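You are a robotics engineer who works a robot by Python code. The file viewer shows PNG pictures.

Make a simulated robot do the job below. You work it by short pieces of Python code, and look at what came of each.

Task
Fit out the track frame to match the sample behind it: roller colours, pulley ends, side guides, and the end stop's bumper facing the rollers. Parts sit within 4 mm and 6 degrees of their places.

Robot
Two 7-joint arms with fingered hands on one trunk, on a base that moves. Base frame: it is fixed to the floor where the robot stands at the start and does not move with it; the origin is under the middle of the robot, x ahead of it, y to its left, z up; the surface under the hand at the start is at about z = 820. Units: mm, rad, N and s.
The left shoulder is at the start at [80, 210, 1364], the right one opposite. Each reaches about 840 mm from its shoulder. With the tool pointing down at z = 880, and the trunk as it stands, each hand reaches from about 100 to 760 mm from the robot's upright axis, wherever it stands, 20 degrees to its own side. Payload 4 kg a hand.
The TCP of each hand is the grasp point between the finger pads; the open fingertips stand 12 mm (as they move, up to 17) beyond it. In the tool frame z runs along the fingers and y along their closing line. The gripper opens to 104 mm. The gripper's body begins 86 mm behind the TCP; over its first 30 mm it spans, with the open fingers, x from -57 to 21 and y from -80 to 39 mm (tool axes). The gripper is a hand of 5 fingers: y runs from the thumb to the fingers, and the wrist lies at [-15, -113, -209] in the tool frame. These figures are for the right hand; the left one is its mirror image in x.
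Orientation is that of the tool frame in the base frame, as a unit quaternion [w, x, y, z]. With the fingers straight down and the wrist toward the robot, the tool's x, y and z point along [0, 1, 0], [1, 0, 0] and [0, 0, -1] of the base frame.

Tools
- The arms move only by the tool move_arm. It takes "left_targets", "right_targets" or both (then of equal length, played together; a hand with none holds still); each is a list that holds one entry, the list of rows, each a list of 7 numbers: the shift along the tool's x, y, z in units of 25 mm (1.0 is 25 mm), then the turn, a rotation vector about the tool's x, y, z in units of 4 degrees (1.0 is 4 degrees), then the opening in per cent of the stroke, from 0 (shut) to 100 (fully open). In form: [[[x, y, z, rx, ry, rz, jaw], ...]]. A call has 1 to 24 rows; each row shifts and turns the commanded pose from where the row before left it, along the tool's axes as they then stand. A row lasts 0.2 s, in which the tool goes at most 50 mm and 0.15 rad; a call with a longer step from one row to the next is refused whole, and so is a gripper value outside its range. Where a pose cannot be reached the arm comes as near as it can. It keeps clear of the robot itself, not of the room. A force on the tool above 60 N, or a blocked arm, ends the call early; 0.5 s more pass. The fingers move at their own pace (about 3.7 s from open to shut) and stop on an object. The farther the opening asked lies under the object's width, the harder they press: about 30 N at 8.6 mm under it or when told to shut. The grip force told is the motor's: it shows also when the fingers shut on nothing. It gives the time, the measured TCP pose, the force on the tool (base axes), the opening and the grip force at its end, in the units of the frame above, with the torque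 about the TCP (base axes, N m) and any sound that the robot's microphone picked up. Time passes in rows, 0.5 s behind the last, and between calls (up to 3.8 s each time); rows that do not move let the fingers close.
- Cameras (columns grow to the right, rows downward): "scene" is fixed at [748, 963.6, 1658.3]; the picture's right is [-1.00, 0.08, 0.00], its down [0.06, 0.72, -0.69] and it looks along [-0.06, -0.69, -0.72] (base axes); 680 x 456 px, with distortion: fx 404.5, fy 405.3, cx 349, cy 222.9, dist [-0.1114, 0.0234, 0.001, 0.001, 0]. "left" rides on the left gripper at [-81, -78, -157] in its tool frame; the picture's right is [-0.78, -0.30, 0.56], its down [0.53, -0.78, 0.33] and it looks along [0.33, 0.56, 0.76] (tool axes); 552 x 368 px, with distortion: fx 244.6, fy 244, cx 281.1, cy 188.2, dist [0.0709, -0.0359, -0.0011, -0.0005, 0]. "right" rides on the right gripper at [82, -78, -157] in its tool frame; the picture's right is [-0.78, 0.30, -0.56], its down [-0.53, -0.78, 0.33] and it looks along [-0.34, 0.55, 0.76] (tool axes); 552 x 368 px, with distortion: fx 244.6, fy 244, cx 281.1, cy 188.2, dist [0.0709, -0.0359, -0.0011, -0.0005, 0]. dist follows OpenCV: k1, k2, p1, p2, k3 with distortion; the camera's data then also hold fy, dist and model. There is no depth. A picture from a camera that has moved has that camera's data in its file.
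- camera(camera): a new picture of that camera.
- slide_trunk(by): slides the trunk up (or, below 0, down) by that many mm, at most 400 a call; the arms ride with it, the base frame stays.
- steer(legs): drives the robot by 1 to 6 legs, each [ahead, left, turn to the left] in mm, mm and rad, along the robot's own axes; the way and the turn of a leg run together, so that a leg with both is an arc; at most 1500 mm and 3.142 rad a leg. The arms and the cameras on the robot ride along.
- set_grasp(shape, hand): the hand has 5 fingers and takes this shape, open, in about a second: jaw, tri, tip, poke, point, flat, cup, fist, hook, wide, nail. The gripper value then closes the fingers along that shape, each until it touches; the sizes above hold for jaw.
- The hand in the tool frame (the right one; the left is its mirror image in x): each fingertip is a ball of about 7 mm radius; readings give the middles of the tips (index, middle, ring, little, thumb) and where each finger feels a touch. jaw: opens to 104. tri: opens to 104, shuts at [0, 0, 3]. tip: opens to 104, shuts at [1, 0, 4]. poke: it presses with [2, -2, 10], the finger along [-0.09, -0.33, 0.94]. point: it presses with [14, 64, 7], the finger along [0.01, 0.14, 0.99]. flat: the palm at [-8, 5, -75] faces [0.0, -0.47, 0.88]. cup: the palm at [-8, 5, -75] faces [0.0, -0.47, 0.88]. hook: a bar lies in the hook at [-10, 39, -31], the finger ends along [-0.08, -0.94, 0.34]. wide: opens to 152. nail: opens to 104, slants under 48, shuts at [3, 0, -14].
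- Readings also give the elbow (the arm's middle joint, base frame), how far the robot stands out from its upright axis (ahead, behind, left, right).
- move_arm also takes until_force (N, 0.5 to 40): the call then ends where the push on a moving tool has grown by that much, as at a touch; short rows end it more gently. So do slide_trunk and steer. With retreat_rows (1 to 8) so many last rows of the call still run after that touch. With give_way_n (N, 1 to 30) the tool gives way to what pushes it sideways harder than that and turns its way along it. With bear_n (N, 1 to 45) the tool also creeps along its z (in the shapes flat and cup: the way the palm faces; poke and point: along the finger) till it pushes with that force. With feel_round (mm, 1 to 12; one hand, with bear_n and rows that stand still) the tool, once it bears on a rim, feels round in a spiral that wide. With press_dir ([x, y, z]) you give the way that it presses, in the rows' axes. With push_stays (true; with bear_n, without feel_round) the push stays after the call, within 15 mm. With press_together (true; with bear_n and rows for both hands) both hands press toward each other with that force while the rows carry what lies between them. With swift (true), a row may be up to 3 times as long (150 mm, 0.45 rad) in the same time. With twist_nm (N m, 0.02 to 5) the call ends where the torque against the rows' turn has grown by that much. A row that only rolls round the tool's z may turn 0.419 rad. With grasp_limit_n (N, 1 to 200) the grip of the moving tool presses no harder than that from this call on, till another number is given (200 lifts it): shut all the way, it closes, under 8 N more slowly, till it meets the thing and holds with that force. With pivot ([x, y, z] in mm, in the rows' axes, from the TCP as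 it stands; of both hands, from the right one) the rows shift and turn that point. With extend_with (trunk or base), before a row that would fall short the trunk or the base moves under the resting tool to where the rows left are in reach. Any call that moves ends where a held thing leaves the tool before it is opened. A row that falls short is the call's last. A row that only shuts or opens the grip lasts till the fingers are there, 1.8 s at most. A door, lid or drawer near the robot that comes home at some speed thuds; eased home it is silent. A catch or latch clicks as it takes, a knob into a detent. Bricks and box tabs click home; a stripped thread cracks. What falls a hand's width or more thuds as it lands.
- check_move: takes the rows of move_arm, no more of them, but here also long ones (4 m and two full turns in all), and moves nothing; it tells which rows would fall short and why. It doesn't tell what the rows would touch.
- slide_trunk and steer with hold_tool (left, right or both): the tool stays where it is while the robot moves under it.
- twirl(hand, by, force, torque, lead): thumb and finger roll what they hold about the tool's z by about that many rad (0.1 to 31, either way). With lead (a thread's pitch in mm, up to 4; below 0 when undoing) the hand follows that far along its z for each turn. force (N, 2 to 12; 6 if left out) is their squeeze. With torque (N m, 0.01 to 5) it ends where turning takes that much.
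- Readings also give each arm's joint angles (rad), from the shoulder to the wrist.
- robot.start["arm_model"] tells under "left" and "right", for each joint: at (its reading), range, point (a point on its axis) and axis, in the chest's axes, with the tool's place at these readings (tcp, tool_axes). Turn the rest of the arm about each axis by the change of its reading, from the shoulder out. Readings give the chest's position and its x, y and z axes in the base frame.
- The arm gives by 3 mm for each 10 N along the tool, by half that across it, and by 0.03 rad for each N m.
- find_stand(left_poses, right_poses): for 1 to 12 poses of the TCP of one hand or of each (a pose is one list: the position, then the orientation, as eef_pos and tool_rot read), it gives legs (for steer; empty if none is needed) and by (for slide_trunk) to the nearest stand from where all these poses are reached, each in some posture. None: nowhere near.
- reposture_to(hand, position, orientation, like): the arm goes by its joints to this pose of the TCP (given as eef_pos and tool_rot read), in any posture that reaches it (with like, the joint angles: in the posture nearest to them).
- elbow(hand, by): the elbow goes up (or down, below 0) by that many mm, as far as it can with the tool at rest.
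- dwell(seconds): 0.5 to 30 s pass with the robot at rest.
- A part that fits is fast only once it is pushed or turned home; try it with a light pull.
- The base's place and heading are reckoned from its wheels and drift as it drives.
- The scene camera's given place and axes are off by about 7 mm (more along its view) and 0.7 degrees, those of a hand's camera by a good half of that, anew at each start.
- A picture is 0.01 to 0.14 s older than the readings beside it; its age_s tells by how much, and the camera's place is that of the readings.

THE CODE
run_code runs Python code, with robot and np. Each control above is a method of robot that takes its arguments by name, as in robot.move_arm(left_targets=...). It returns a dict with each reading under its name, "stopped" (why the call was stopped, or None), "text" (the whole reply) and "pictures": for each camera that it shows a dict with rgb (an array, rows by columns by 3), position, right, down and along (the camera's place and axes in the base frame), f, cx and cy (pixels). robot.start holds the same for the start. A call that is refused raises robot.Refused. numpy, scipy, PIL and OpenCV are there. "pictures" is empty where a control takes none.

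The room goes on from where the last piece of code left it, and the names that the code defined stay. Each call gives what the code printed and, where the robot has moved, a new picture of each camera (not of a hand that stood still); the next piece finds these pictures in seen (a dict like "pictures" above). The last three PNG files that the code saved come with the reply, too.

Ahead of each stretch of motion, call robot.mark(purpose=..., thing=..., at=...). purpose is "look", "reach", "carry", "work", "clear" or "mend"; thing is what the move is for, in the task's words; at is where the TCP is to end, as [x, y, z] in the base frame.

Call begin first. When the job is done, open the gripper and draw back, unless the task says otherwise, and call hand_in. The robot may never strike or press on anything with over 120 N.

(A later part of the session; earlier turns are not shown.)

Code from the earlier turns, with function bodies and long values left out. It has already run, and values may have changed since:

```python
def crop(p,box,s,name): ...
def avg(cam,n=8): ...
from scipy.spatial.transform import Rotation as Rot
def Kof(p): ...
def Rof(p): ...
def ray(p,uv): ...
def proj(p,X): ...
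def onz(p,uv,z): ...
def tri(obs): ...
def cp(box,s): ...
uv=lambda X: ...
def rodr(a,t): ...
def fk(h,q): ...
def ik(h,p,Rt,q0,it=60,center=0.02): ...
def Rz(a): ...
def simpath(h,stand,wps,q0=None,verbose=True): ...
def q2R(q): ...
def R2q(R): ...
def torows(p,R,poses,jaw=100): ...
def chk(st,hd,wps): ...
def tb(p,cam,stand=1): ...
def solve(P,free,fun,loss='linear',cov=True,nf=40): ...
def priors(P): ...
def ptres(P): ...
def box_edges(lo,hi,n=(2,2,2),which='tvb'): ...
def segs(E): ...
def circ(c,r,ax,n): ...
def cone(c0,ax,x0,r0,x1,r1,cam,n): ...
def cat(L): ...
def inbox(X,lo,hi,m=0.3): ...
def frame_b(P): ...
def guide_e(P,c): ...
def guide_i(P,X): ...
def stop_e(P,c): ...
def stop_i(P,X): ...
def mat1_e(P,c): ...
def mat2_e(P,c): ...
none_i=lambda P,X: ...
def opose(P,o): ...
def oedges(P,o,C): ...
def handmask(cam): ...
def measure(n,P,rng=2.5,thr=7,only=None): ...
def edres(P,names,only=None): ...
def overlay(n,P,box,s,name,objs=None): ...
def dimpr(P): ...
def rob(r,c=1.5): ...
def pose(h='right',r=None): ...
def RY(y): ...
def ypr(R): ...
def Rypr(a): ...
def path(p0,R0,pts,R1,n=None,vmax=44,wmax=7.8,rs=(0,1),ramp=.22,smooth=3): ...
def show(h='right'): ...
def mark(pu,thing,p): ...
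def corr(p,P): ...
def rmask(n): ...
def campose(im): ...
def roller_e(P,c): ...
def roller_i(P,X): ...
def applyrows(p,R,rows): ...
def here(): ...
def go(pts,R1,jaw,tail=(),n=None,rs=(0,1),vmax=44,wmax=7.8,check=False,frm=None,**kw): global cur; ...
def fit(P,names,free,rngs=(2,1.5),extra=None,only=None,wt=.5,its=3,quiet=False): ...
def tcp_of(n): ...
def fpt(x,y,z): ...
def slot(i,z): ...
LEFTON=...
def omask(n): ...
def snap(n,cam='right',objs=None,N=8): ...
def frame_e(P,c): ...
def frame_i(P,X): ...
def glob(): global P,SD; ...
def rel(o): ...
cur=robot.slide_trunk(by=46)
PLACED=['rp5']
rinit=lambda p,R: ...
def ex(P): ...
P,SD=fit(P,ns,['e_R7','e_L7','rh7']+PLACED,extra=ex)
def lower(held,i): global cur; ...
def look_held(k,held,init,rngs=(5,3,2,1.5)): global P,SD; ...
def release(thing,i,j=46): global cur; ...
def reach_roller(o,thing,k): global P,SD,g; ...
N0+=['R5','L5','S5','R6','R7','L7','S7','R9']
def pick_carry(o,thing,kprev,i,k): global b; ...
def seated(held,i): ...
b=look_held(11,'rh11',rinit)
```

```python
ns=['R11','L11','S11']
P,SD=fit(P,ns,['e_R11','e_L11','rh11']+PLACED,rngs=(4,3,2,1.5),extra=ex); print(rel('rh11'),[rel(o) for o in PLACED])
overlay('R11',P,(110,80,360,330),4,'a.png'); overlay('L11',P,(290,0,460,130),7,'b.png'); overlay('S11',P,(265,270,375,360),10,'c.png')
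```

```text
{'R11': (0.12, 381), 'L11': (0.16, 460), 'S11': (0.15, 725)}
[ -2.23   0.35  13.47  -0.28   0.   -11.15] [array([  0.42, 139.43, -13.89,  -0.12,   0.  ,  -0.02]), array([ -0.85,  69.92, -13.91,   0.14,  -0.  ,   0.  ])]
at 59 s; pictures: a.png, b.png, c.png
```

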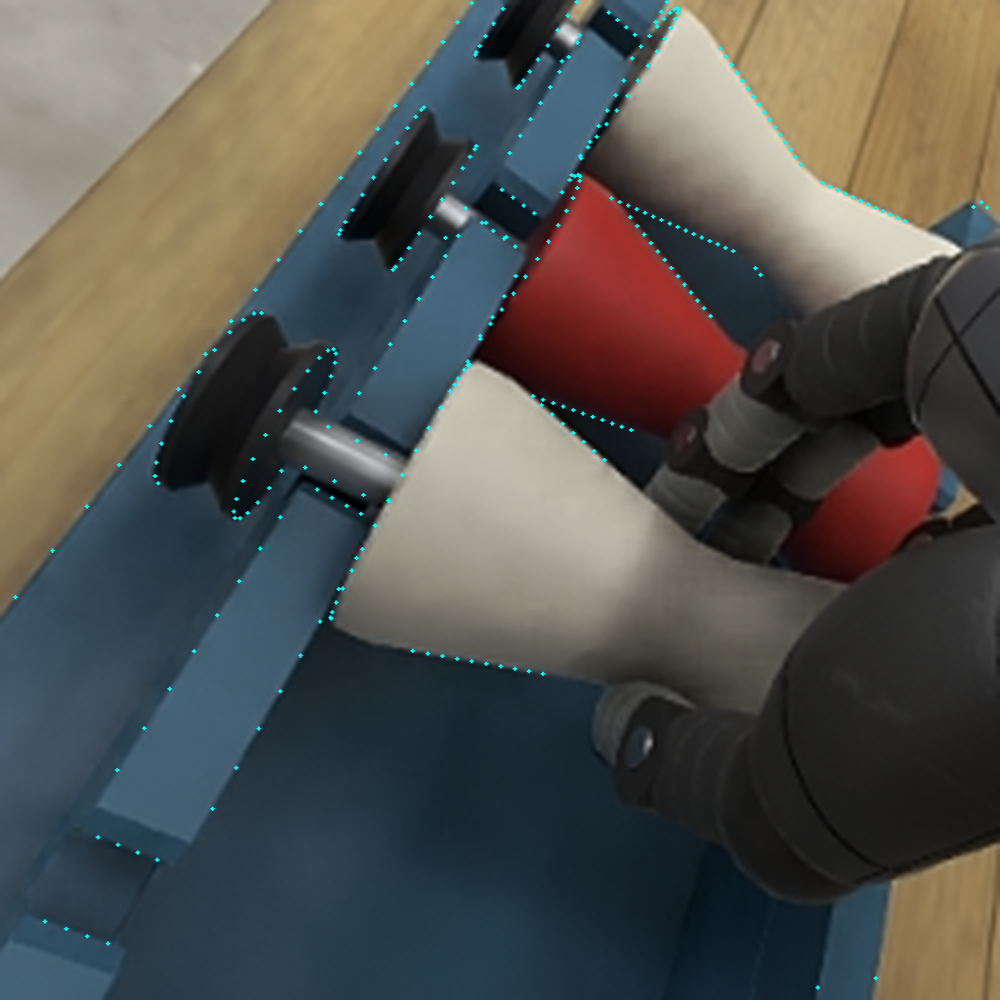

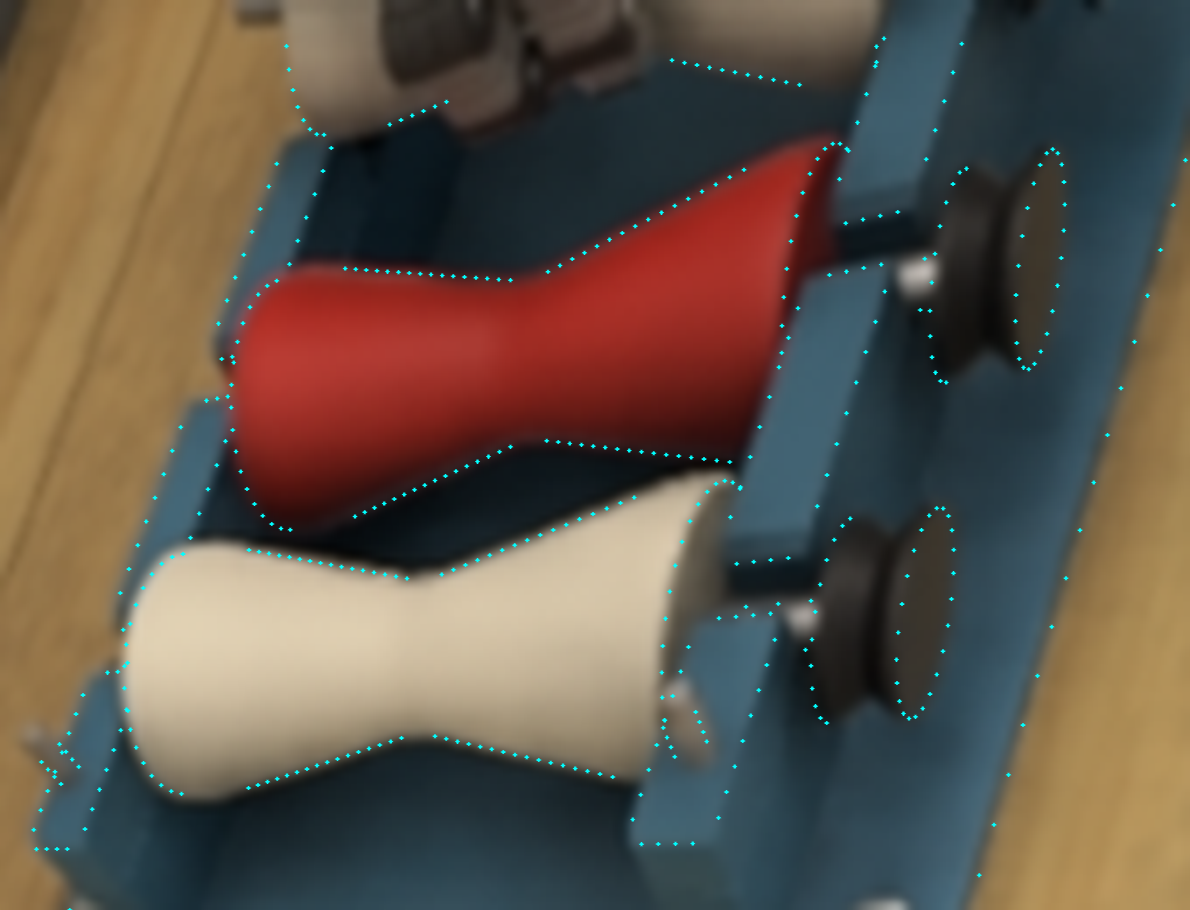

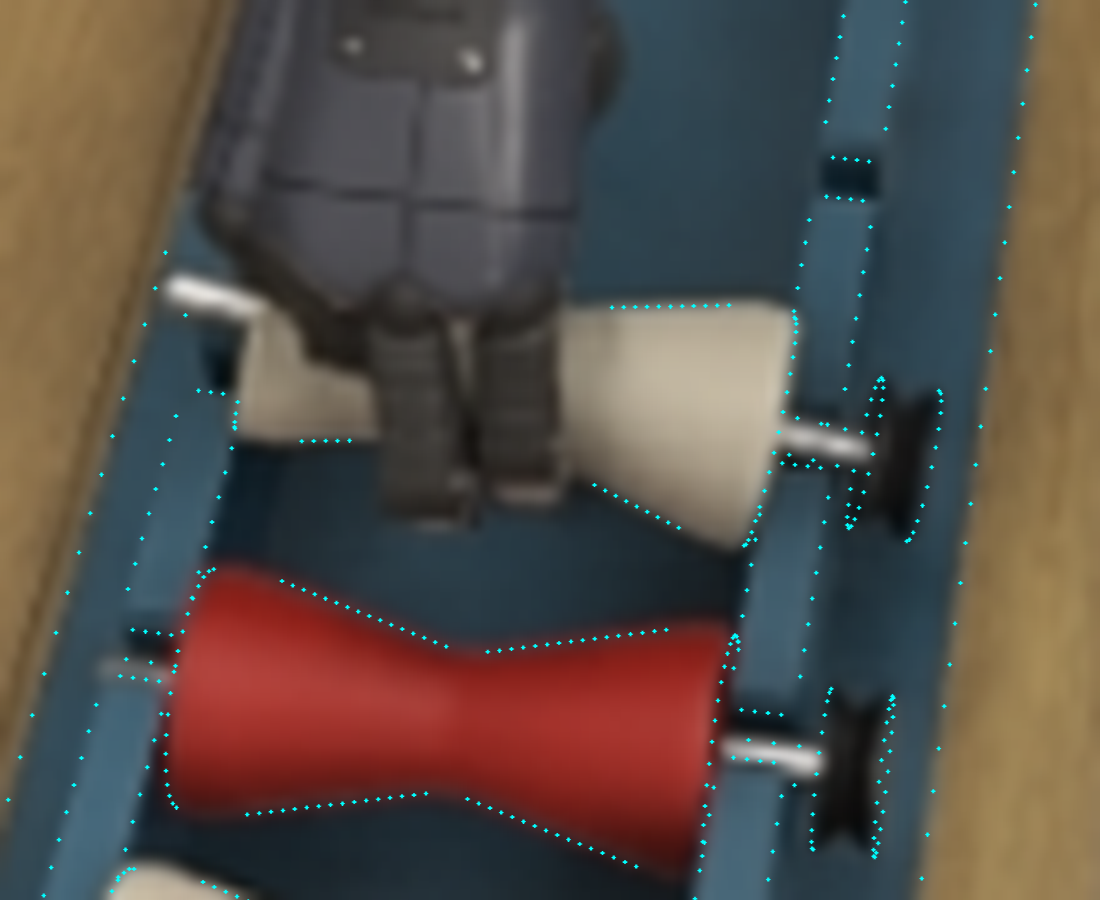

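```python
Ry=lambda a:Rot.from_rotvec([0,np.radians(a),0]).as_matrix()
Rx=lambda a:Rot.from_rotvec([np.radians(a),0,0]).as_matrix()
p,R=here(); mark('mend','white roller',p+[.8,-.3,13.5])
if go([p+[.8,-.3,13.5]],Ry(10.5)@R,20,n=4,frm=(p,R),check=True):
    b=look_held(12,'rh12',lambda p,R:np.r_[p+R@[.5,-.5,-2],.5,0,0]); overlay('R12',P,(110,80,360,330),4,'a.png'); overlay('S12',P,(265,270,375,360),10,'c.png')
```

```text
right t 60.6 pos [661.72 646.61 905.5 ] ypr [90.48 -0.31 10.24] F [-0.08  0.39 -1.3 ] M [ 0.03 -0.03  0.07] w 26.4 gf 19.1 stop None q [-0.421, 0.714, -0.695, 0.853, 1.009, -1.063, -0.771] chest z 1364.3
    right_touch: [[10.3, 15.7, 1.8], [-8.6, 15.4, 3.6], -, -, [0.0, -16.3, 0.9]]
    right joints allow a turn about the tool's z of: [2.269, -0.524]
   target [659.13 647.06 905.49] [90.53 -0.11 10.34] cam says [661.75 645.97 906.05] [90.51 -0.33 10.2 ] rows 4
{'R12': (0.11, 399), 'L12': (0.16, 450), 'S12': (0.15, 753)}
rel [ 2.36 -0.76 26.29  1.43  0.    0.97] tcp [661.25 645.7  904.9 ] [90.38 -0.28 10.24] in tool [-0.11 -0.32 -2.34]
at 61 s; pictures: scene, right, a.png, c.png
```

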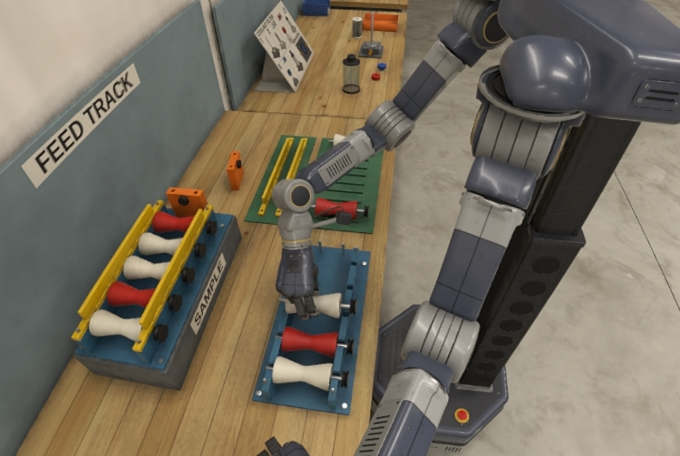

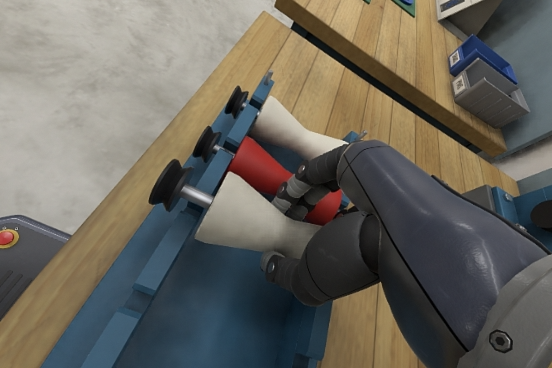

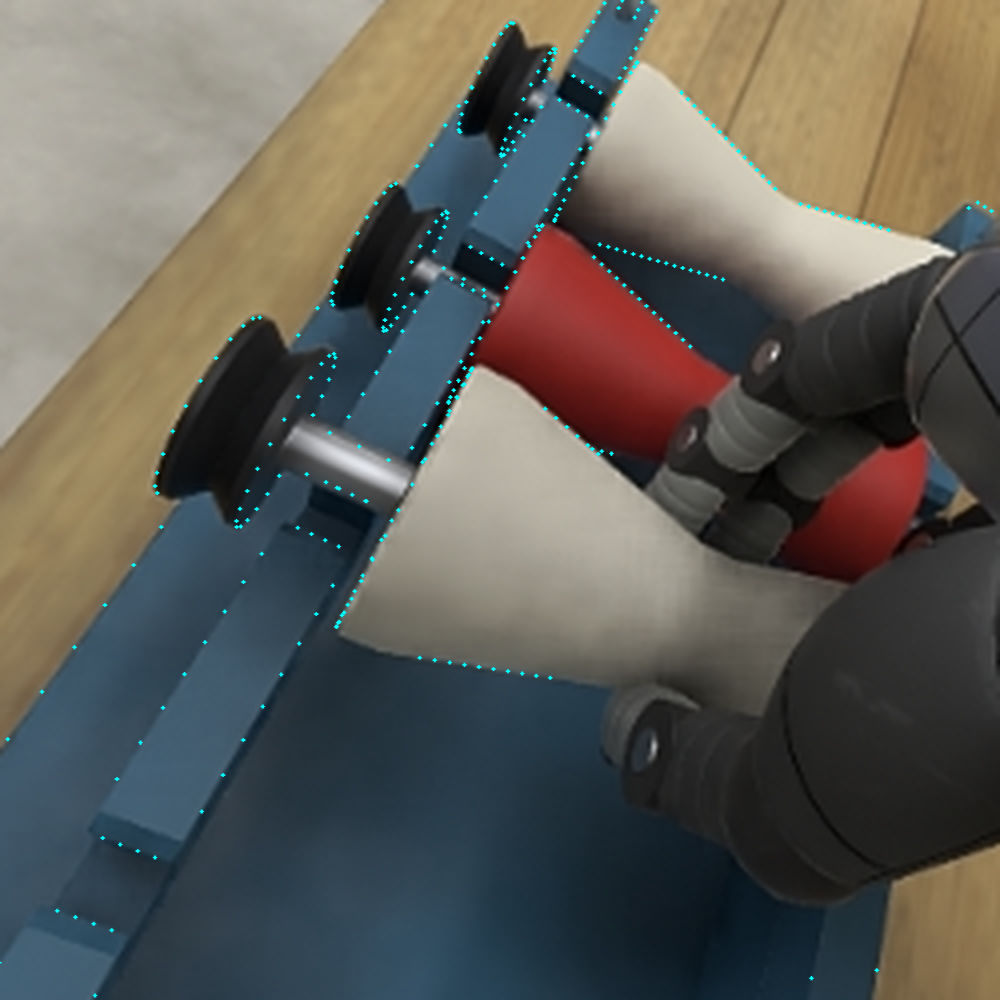

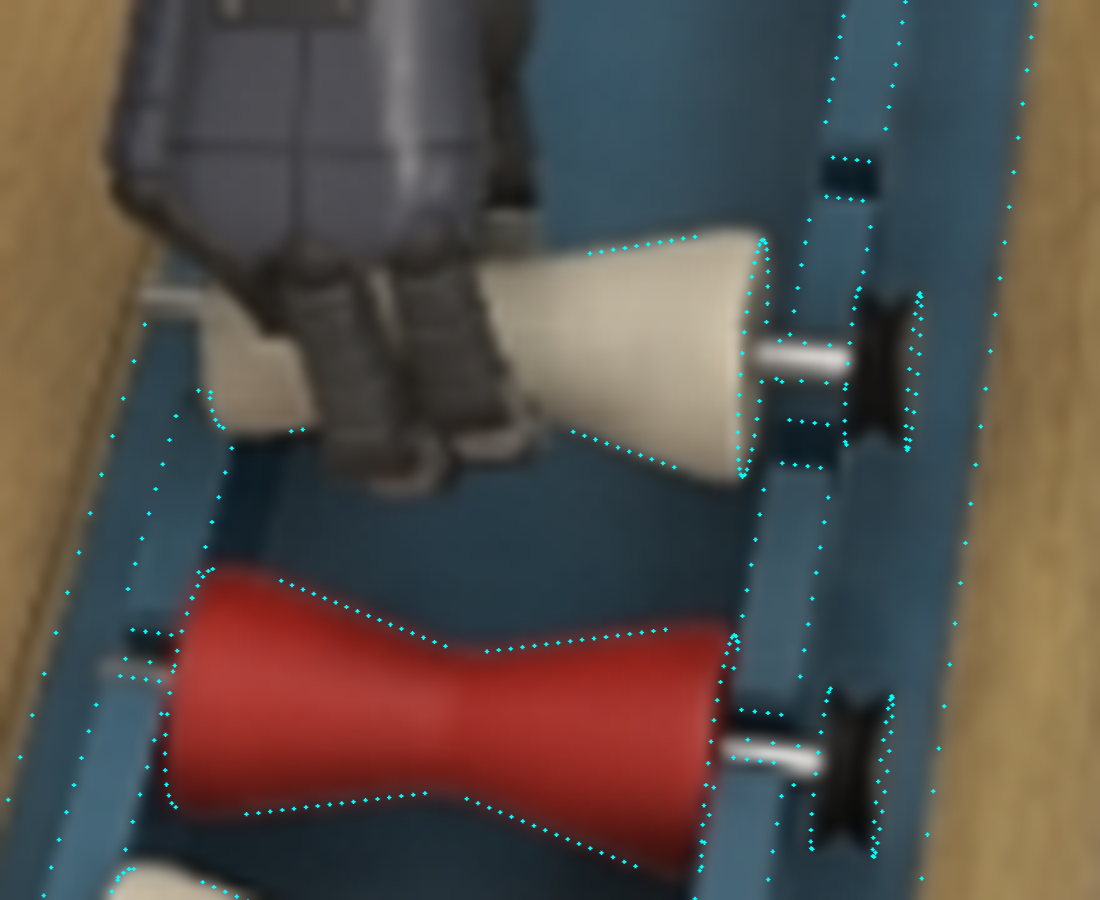

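```python
p,R=here(); mark('mend','white roller',slot(3,-14))
go([p+[-2.1,.6,0]],Rz(-1.3)@Ry(-.7)@R,20,n=1,frm=(p,R))
b=look_held(13,'rh13',lambda p,R:np.r_[p+R@[0,-.3,-2.3],.5,0,0])
```

```text
right t 61.3 pos [659.31 646.91 904.9 ] ypr [89.32 -0.05  9.8 ] F [ 0.25  0.26 -1.5 ] M [-0.04 -0.02  0.01] w 26.3 gf 19.5 stop None q [-0.415, 0.698, -0.702, 0.883, 0.983, -1.052, -0.738] chest z 1364.3
    right_touch: [[9.5, 16.7, 3.1], [-8.0, 15.2, 3.2], -, -, [-0.2, -16.3, 0.9]]
    right joints allow a turn about the tool's z of: [2.269, -0.698]
   target [659.64 646.89 905.78] [89.19 -0.11  9.53] cam says [660.63 647.22 904.4 ] [89.34 -0.14  9.71] rows 1
{'R13': (0.12, 398), 'L13': (0.15, 454), 'S13': (0.15, 749)}
rel [ 0.55 -0.24 26.44  0.33  0.    2.47] tcp [659.32 646.29 905.13] [89.34 -0.08  9.72] in tool [-0.25 -0.4  -2.28]
at 61 s; pictures: scene
```

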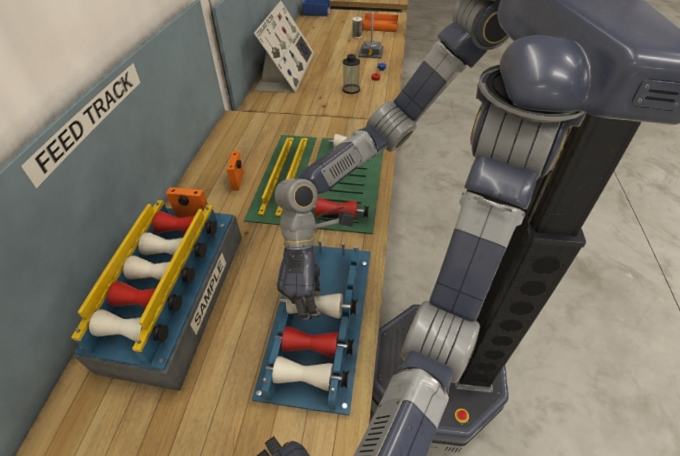

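```python
def lower(held,i,du=0,dv=0,dyaw=0,dt=0):
    global cur
    e=rel(held); dz=-14.8-e[2]; p,R=here()
    zs=[-4,-12,dz*.6,dz+8,dz+4,dz+1.5,dz]
    ps=[(p+[du,dv,z],Rz(dyaw)@Ry(dt*min(1,(k+1)/3))@R) for k,z in enumerate(zs)]
    cur=robot.move_arm(right_targets=[torows(p,R,ps,20)],until_force=5); show()
lower('rh13',3,dt=-1.8); b=look_held(14,'rh14',lambda p,R:np.r_[p+R@[0,-.3,-2.3],.5,0,0])
```

```text
right t 63.6 pos [658.91 647.34 865.5 ] ypr [89.22 -0.21  8.05] F [-1.28  0.24 -1.  ] M [ 0.02 -0.02  0.02] w 26.7 gf 20.2 stop None q [-0.457, 0.679, -0.691, 0.766, 1.002, -0.941, -0.833] chest z 1364.3
    right_touch: [[11.1, 15.6, 2.9], [-8.5, 16.3, 3.3], -, -, [1.0, -15.5, 1.0]]
    right joints allow a turn about the tool's z of: [2.094, -0.524]
{'R14': (0.15, 457), 'L14': (0.14, 463), 'S14': (0.15, 705)}
rel [ -0.02  -0.29 -13.69  -0.15   0.    -0.18] tcp [659.06 646.1  864.46] [89.27 -0.04  8.04] in tool [ 0.06 -0.26 -2.75]
at 64 s; pictures: scene, right
```

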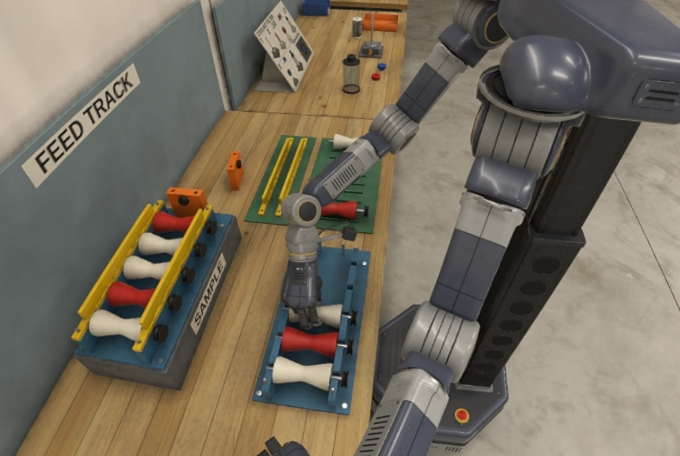

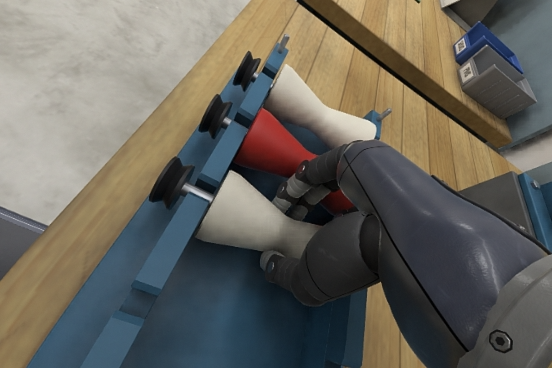

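```python
release('white roller',3); reach_roller('r5','white roller',15)
```

```text
right t 65.1 pos [658.66 647.08 865.2 ] ypr [89.1  -0.21  8.05] F [-0.15 -0.24 -0.3 ] M [ 0.03 -0.03  0.01] w 47.4 gf 0.1 stop None q [-0.457, 0.677, -0.689, 0.768, 1.0, -0.941, -0.831] chest z 1364.3
    left_mean force: [-0.04, 0.25, -0.03]
    right_mean force: [-0.04, 0.29, -0.42]
    right joints allow a turn about the tool's z of: [2.094, -0.524]
right t 70.0 pos [673.76 -16.99 902.5 ] ypr [90.52  0.1   0.13] F [-0.9  -0.09  0.8 ] M [0.02 0.   0.  ] w 47.4 gf 0.2 stop None q [1.012, 0.724, -0.429, 0.773, 0.777, -1.88, -2.241] chest z 1365.8
    right joints allow a turn about the tool's z of: [5.411, -1.047]
   target [675.29 -16.89 905.  ] [90.7  0.   0. ] cam says [674.44 -16.96 903.31] [90.57  0.11  0.1 ] rows 19
{'R15': (0.18, 571)}
[674.88 -16.92 903.16] [90.56  0.13  0.34] [ 1.07 -0.02  0.14  0.03  0.23 -0.01]
at 70 s; pictures: scene, right
```

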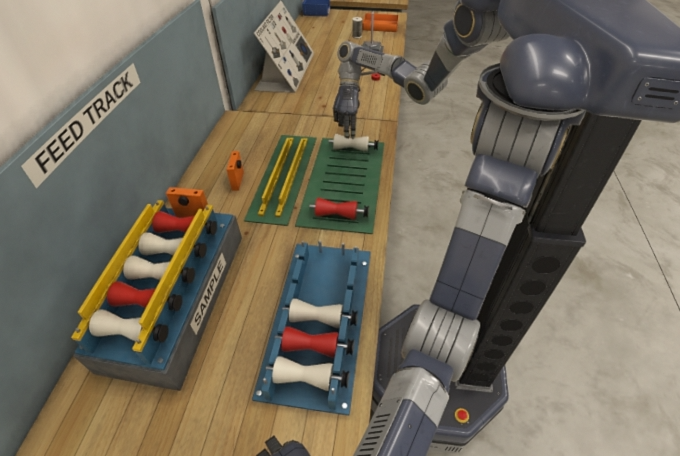

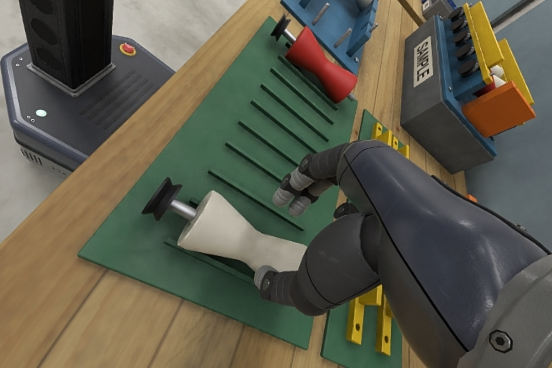

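```python
pick_carry('r5','white roller',15,2,16)
```

```text
right t 72.4 pos [675.4  -15.11 853.2 ] ypr [90.52  0.14 -0.22] F [ 0.86 -1.15 -0.3 ] M [0.01 0.   0.01] w 27.0 gf 20.0 stop None q [0.972, 0.74, -0.429, 0.576, 0.77, -1.73, -2.344] chest z 1365.8
    left_mean force: [0.08, 0.17, -0.01]
    right_mean force: [-0.2, -0.93, -0.03]
    right_touch: [[9.7, 16.4, 3.3], [-8.4, 16.3, 2.1], -, -, [0.0, -16.6, 2.6]]
    right joints allow a turn about the tool's z of: [5.236, -0.873]
   target [675.29 -16.89 854.8 ] [90.6  0.   0. ] cam says [675.24 -14.53 853.17] [90.6   0.14 -0.27] rows 6
right t 77.0 pos [660.53 574.28 914.8 ] ypr [90.52 -0.22 -0.14] F [-1.22 -0.05 -2.7 ] M [-0.03 -0.02  0.04] w 26.5 gf 20.2 stop None q [-0.124, 0.476, -0.806, 1.283, 0.771, -1.134, -0.777] chest z 1364.2
    right_touch: [[10.1, 15.6, 2.7], [-8.7, 16.5, 1.7], -, -, [0.9, -15.9, 2.3]]
    right joints allow a turn about the tool's z of: [3.142, -1.571]
   target [660.29 576.13 913.89] [90.7  0.   0. ] cam says [660.66 574.66 915.77] [90.57 -0.23 -0.13] rows 18
{'R16': (0.1, 571), 'L16': (0.14, 491), 'S16': (0.16, 934)}
rel [ -0.1  -73.02  35.96   1.43   0.    -1.17] tcp [660.58 573.68 915.06] [90.56 -0.17 -0.05] in tool [ 0.67 -0.57 -1.79]
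at 77 s; pictures: scene, right, a.png
```

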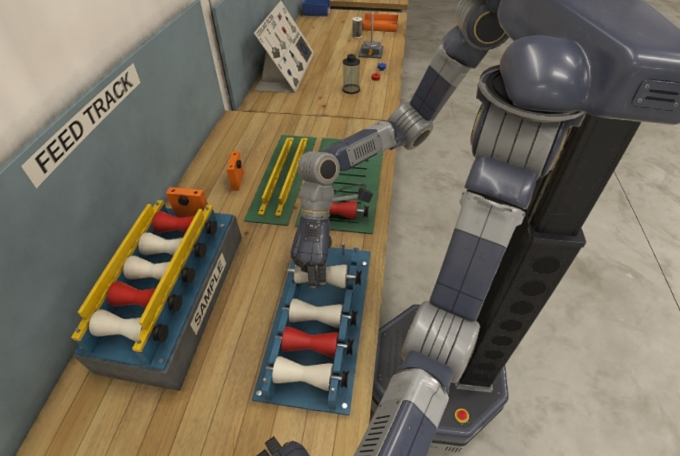

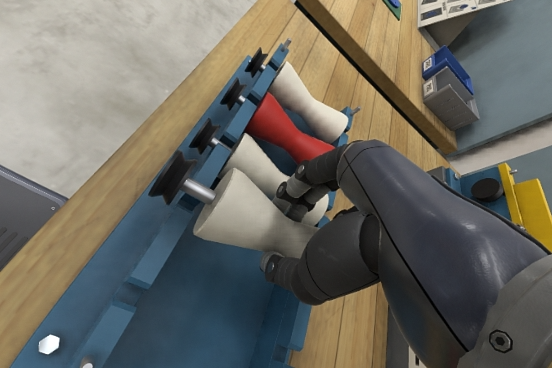

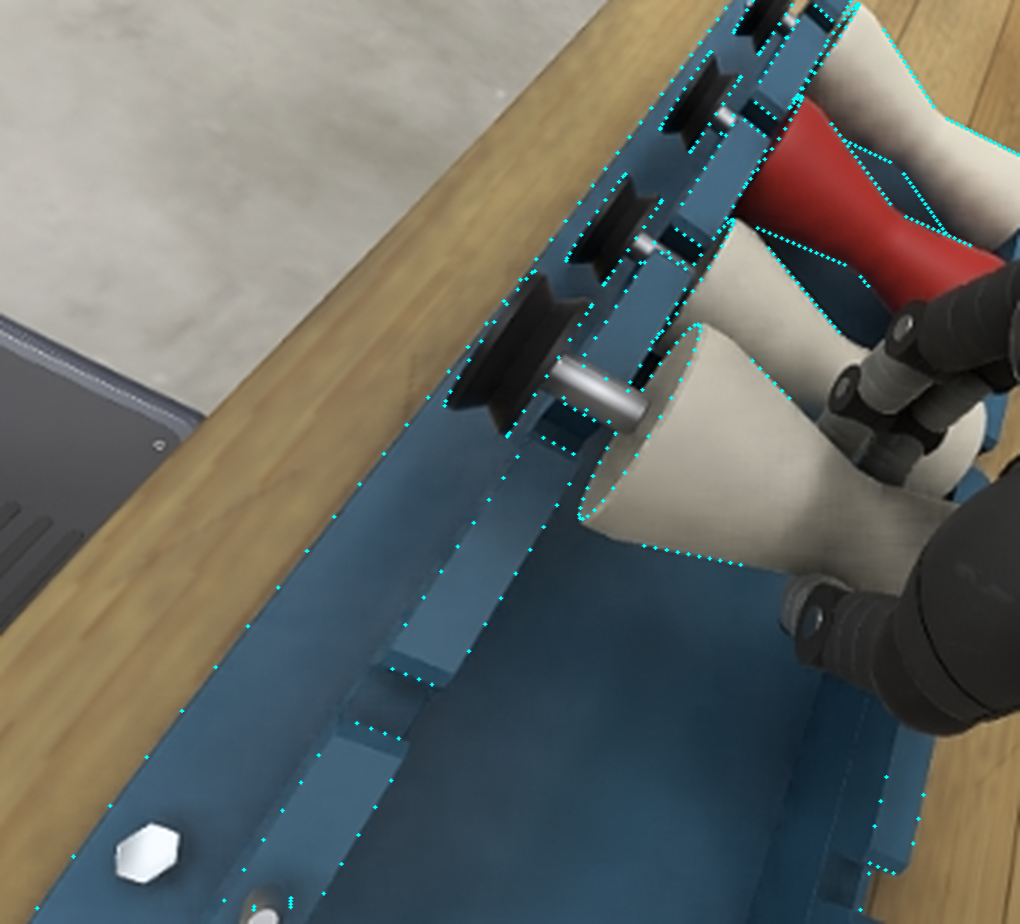

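```python
def align(held,i,k):
    global b
    e=rel(held); p,R=here(); d=np.array([-.2,(i-3)*70,27])-e[:3]; d[:2]*=.85
    go([p+d],Rz(-e[3])@Ry(-e[5])@R,20,n=2,frm=(p,R))
    b=look_held(k,'rh%d'%k,lambda p,R:np.r_[p+R@[.3,-.5,-1.5],.5,0,0])
    e=rel('rh%d'%k); return abs(e[0]-25*np.radians(e[5]))<.9 and abs(e[1]-(i-3)*70)<1.5 and abs(e[3])<1
if align('rh16',2,17):
    lower('rh17',2); b=look_held(18,'rh18',lambda p,R:np.r_[p+R@[.3,-.5,-1.5],.5,0,0])
```

```text
right t 77.9 pos [661.1  576.45 906.  ] ypr [89.26  0.14  0.93] F [ 0.57 -0.29 -2.7 ] M [-0.01 -0.02 -0.01] w 26.5 gf 20.1 stop None q [-0.133, 0.468, -0.801, 1.255, 0.775, -1.105, -0.77] chest z 1364.2
    right_touch: [[10.2, 15.7, 2.3], [-9.1, 15.9, 1.8], -, -, [0.4, -15.8, 2.3]]
    right joints allow a turn about the tool's z of: [3.142, -1.396]
   target [660.51 577.04 906.33] [89.12 -0.2   1.04] cam says [660.71 575.96 906.62] [89.34 -0.05  0.79] rows 2
{'R17': (0.1, 575), 'L17': (0.15, 489), 'S17': (0.16, 933)}
rel [ -1.52 -71.44  26.45  -1.57   0.     0.01] tcp [659.45 575.41 905.75] [89.24  0.09  0.93] in tool [ 0.98 -0.74 -1.57]
at 78 s; pictures: scene, right
```

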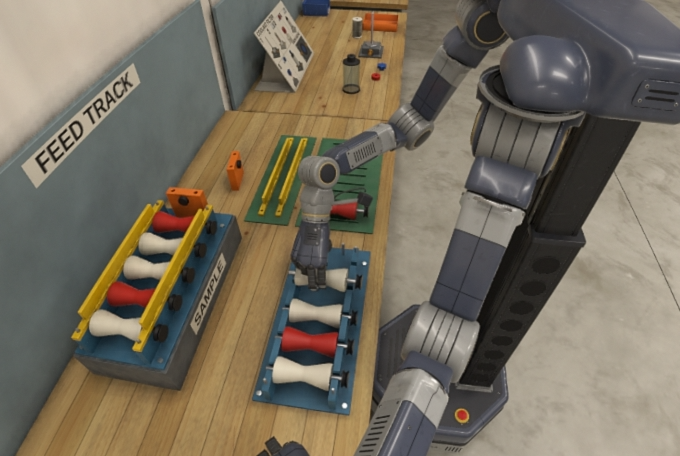

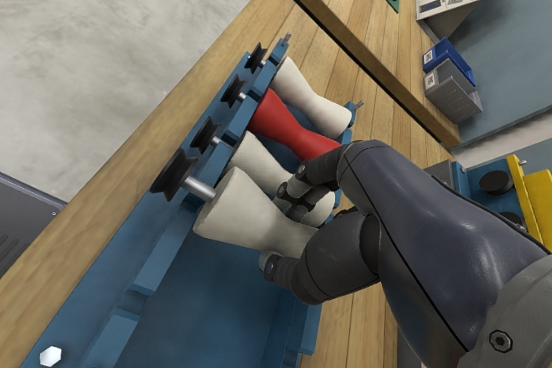

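```python
for k in(16,17):
    ns=['R%d'%k,'L%d'%k,'S%d'%k]
    P,SD=fit(P,ns,['e_'+n for n in ns[:2]]+['rh%d'%k]+PLACED,rngs=(2,1.5,1.2),extra=ex); print(rel('rh%d'%k),SD['rh%d'%k])
overlay('R16',P,(135,135,325,265),6,'a.png'); overlay('R17',P,(135,135,325,265),6,'b.png'); overlay('S17',P,(275,240,385,330),10,'c.png')
```

```text
{'R16': (0.1, 564), 'L16': (0.13, 483), 'S16': (0.16, 920)}
[ -0.1  -73.01  35.89   1.4    0.    -1.16] [0.12 0.24 0.41 0.24 0.1  0.27]
{'R17': (0.1, 570), 'L17': (0.14, 483), 'S17': (0.15, 916)}
[ -1.53 -71.44  26.43  -1.59   0.     0.02] [0.11 0.23 0.39 0.22 0.1  0.25]
at 78 s; pictures: a.png, b.png, c.png
```

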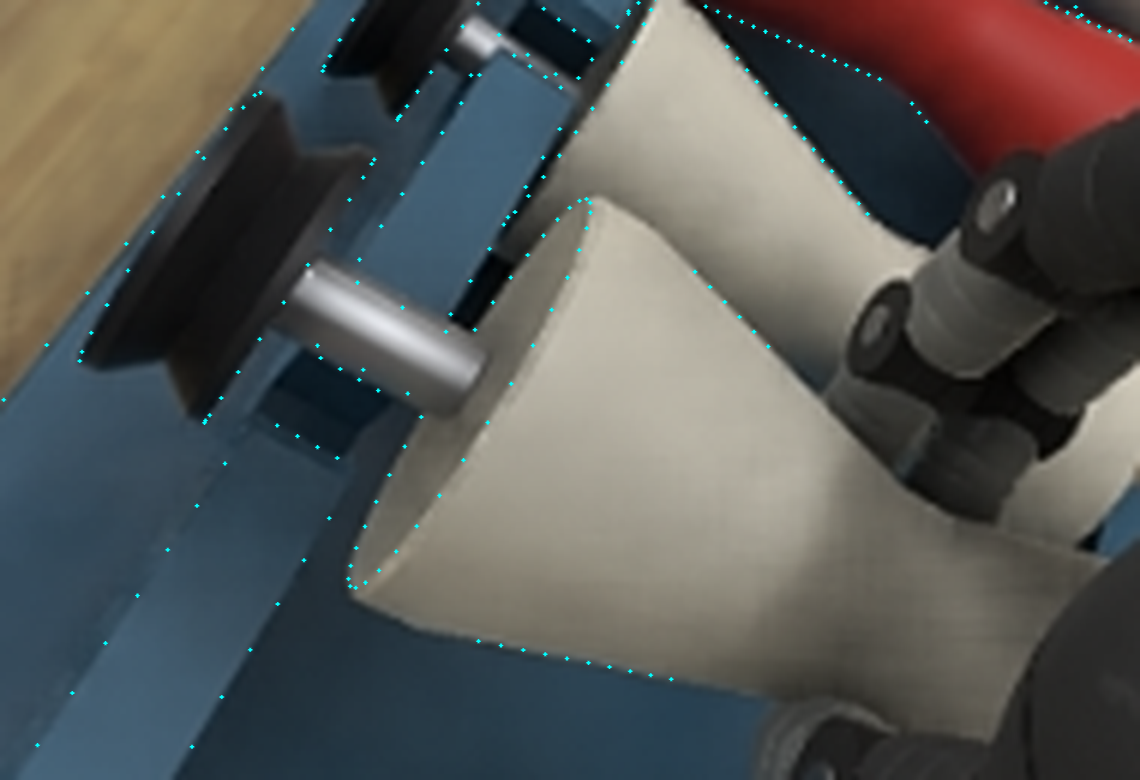

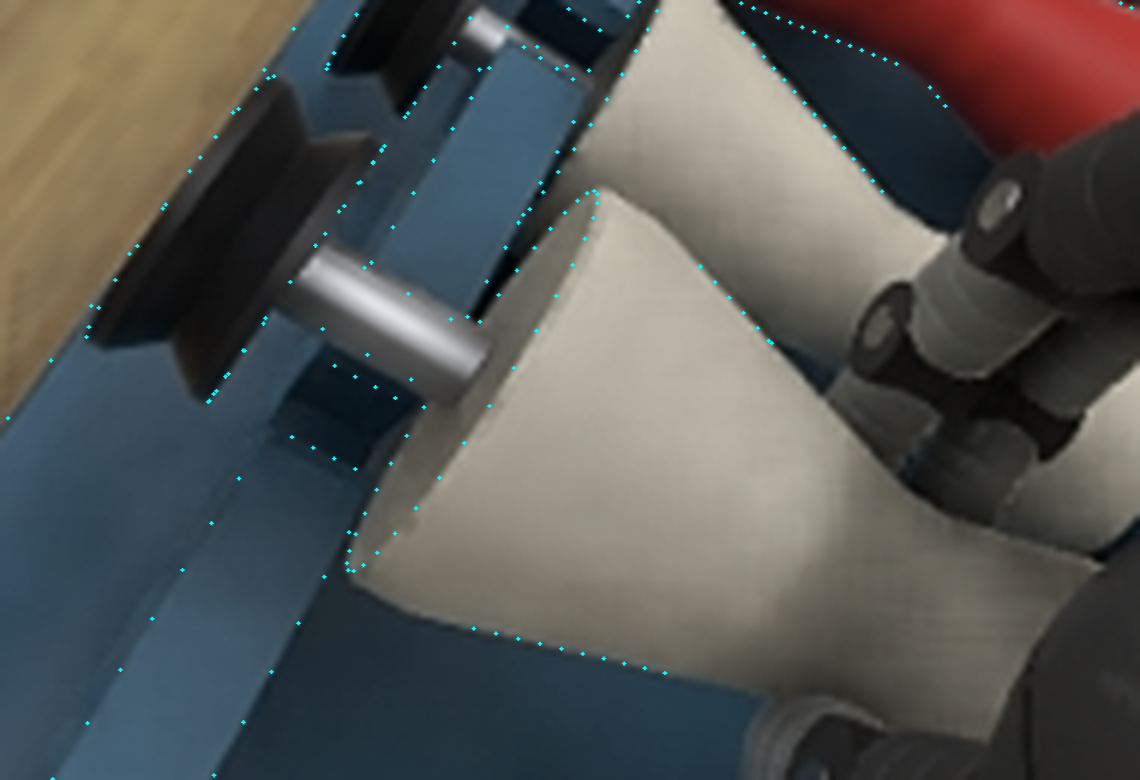

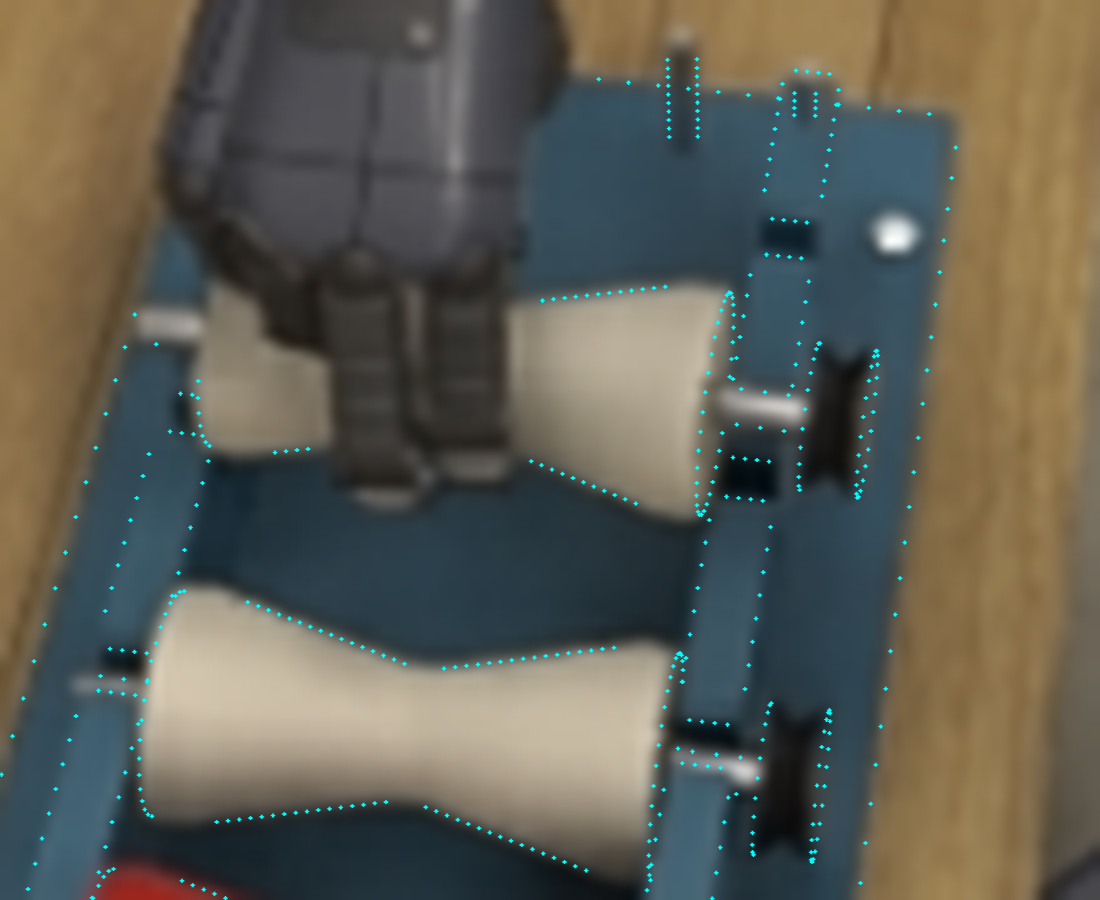

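```python
def lower(held,i,du=0,dv=0,dyaw=0,dt=0):
    global cur
    e=rel(held); dz=-14.8-e[2]; p,R=here(); z0=min(0,26.5-e[2])
    zs=([z0] if abs(du)+abs(dv)>0 else [])+[z0-3,z0-12,dz*.6,dz+8,dz+4,dz+1.5,dz]
    ps=[(p+[du,dv,z],Rz(dyaw)@Ry(dt*min(1,(k+1)/3))@R) for k,z in enumerate(zs)]
    cur=robot.move_arm(right_targets=[torows(p,R,ps,20)],until_force=5); show()
lower('rh17',2,du=1.2,dv=1.2,dyaw=1.0); b=look_held(18,'rh18',lambda p,R:np.r_[p+R@[.6,-.5,-1.5],.5,0,0])
if seated('rh18',2):
    release('white roller',2); reach_roller('r1','red roller',19)
```

```text
right t 80.4 pos [660.11 578.69 866.5 ] ypr [90.29  0.12  1.05] F [ 0.89 -0.83 -1.6 ] M [-0.01  0.01 -0.02] w 26.4 gf 19.1 stop None q [-0.171, 0.466, -0.796, 1.115, 0.82, -1.002, -0.867] chest z 1364.3
    right_touch: [[9.8, 16.9, 2.5], [-8.4, 15.6, 2.4], -, -, [0.6, -16.4, 2.0]]
    right joints allow a turn about the tool's z of: [2.793, -1.047]
{'R18': (0.11, 554), 'L18': (0.14, 495), 'S18': (0.16, 911)}
rel [ -1.08 -69.88 -13.47   0.08   0.    -0.16] tcp [659.46 577.52 865.17] [90.23  0.05  1.02] in tool [ 0.6  -1.27 -2.24]
right t 81.9 pos [660.26 577.5  865.2 ] ypr [90.29  0.    1.04] F [0.05 0.73 0.2 ] M [-0.06 -0.02  0.03] w 48.1 gf 0.0 stop None q [-0.171, 0.468, -0.796, 1.11, 0.824, -1.0, -0.871] chest z 1364.2
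    left_mean force: [0.01, 0.05, 0.02]
    right_mean force: [-0.08, -0.07, 0.33]
    right joints allow a turn about the tool's z of: [2.793, -1.047]
right t 84.3 pos [671.99 299.15 903.5 ] ypr [90.75  0.1   0.13] F [-0.2  -0.04 -0.3 ] M [-0.03 -0.03  0.02] w 48.1 gf 0.2 stop None q [0.648, 0.182, -0.616, 1.511, 0.756, -1.667, -1.546] chest z 1364.3
    right joints allow a turn about the tool's z of: [1.396, -2.443]
   target [672.25 300.59 905.  ] [90.7  0.   0. ] cam says [671.68 300.02 903.02] [90.84  0.07  0.06] rows 10
{'R19': (0.16, 716)}
[671.72 298.18 903.04] [90.73  0.07  0.14] [ 0.13 -1.68  0.14 -0.01  0.08 -0.11]
at 84 s; pictures: scene, right
```

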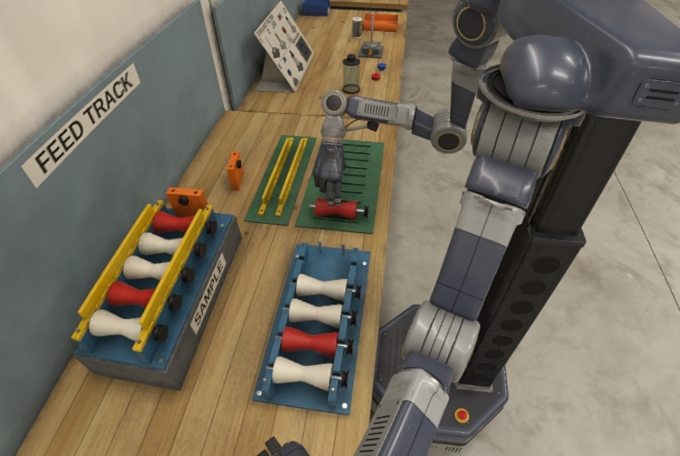

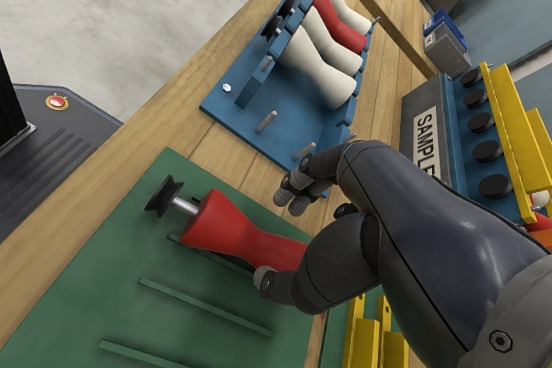

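```python
pick_carry('r1','red roller',19,1,20)
```

```text
right t 86.7 pos [673.02 301.52 855.  ] ypr [90.75 -0.01  0.11] F [-0.05 -0.73 -0.9 ] M [ 0.02 -0.05 -0.01] w 27.4 gf 20.3 stop None q [0.63, 0.168, -0.618, 1.365, 0.745, -1.538, -1.639] chest z 1363.0
    left_mean force: [-0.16, -0.24, -0.11]
    right_mean force: [-0.23, -0.31, -0.27]
    right_touch: [[10.3, 16.1, 3.1], [-9.4, 15.5, 3.1], -, -, [0.4, -15.0, 2.3]]
    right joints allow a turn about the tool's z of: [1.571, -2.443]
   target [672.25 300.59 854.8 ] [90.6  0.   0. ] cam says [673.37 301.58 855.42] [90.63  0.    0.06] rows 6
right t 89.0 pos [659.71 507.45 913.5 ] ypr [90.64 -0.1  -0.13] F [-0.18  0.37 -2.7 ] M [ 0.02 -0.03  0.  ] w 27.3 gf 19.9 stop None q [0.087, 0.33, -0.784, 1.431, 0.742, -1.264, -0.944] chest z 1363.0
    right_touch: [[9.7, 16.2, 3.3], [-9.6, 15.9, 3.1], -, -, [0.5, -15.5, 3.5]]
    right joints allow a turn about the tool's z of: [3.84, -2.443]
   target [660.88 506.14 913.89] [90.7  0.   0. ] cam says [659.92 508.22 913.73] [90.62 -0.13 -0.08] rows 8
{'R20': (0.12, 734), 'L20': (0.14, 493), 'S20': (0.17, 1079)}
rel [  -1.87 -139.46   31.53    0.34   -0.     -0.42] tcp [659.35 507.38 913.81] [90.6  -0.05  0.02] in tool [ 0.64 -0.71  1.39]
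at 89 s; pictures: scene, right, a.png
```

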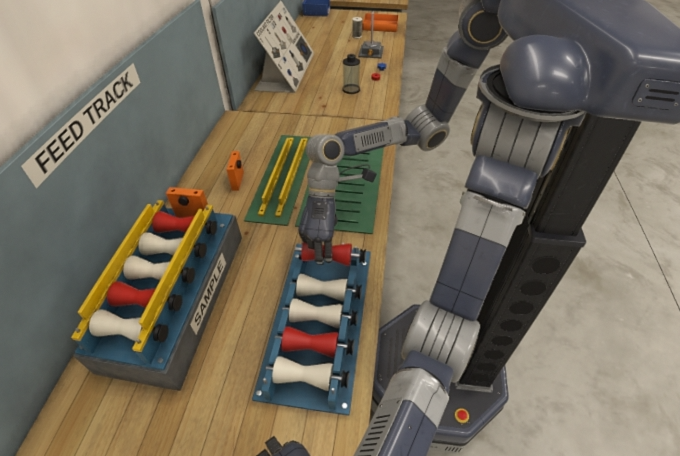

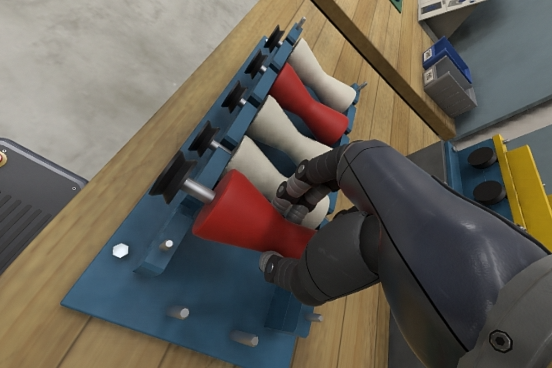

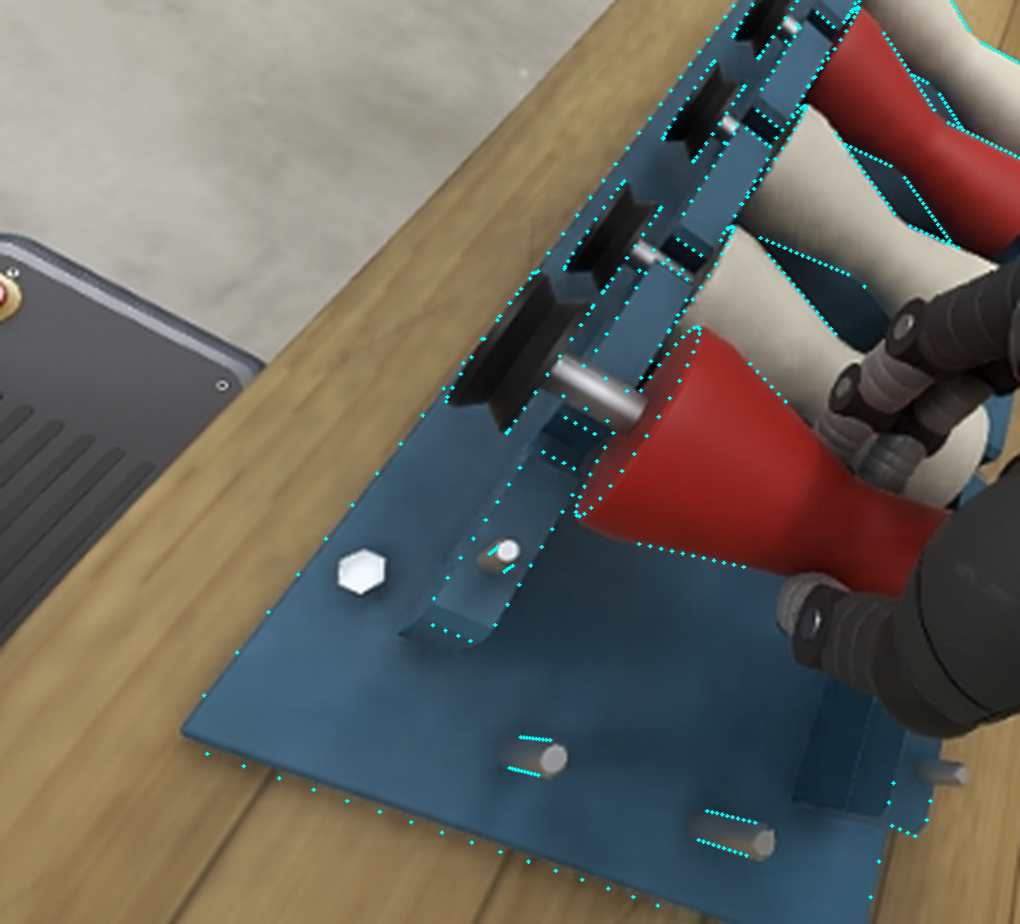

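```python
p,R=here(); go([p+[1.6,-.3,-4.5]],R,20,n=1,frm=(p,R))
ri=lambda p,R:np.r_[p+R@[.6,-.6,1],.5,0,0]
b=look_held(21,'rh21',ri); e=rel('rh21')
if abs(e[0]-25*np.radians(e[5]))<1.1 and abs(e[1]+140)<2:
    lower('rh21',1); b=look_held(22,'rh22',ri)
```

```text
right t 89.4 pos [663.   507.84 907.9 ] ypr [90.64 -0.11 -0.01] F [-0.59 -0.12 -3.  ] M [-0.03 -0.03  0.  ] w 27.3 gf 20.4 stop None q [0.087, 0.333, -0.782, 1.412, 0.747, -1.251, -0.958] chest z 1363.0
    right_touch: [[10.4, 16.1, 2.8], [-10.0, 16.2, 3.3], -, -, [-0.4, -16.1, 2.5]]
    right joints allow a turn about the tool's z of: [3.84, -2.443]
   target [661.42 507.54 909.11] [90.63 -0.12 -0.1 ] cam says [661.48 507.44 909.05] [90.53 -0.14 -0.11] rows 1
{'R21': (0.12, 762), 'L21': (0.13, 492), 'S21': (0.16, 1076)}
rel [   0.8  -140.16   26.99    0.54   -0.     -0.51] tcp [662.07 506.68 908.94] [90.54 -0.04 -0.06] in tool [ 0.69 -0.68  1.06]
right t 90.8 pos [660.77 507.78 900.8 ] ypr [90.75 -0.11 -0.01] F [-2.15  0.97 -1.6 ] M [-0.01 -0.04  0.05] w 27.4 gf 20.0 stop stopped in row 3 (right hand): the force on the tool changed by as much as was asked; the commanded pose now lies on the row's line, as far along as the tool got q [0.087, 0.323, -0.78, 1.391, 0.747, -1.23, -0.979] chest z 1364.9
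    right_touch: [[10.0, 16.0, 2.8], [-9.7, 15.9, 2.7], -, -, [0.0, -15.9, 3.0]]
    right joints allow a turn about the tool's z of: [3.665, -2.443]
    stopped in row 3 (right hand): the force on the tool changed by as much as was asked; the commanded pose now lies on the row's line, as far along as the tool got
{'R22': (0.13, 753), 'L22': (0.14, 490), 'S22': (0.17, 1095)}
rel [  -0.86 -140.64   18.12   -0.35   -0.     -6.35] tcp [660.8  506.62 900.02] [90.68  0.   -0.06] in tool [ 1.09 -1.12  1.01]
at 91 s; pictures: scene, right
```

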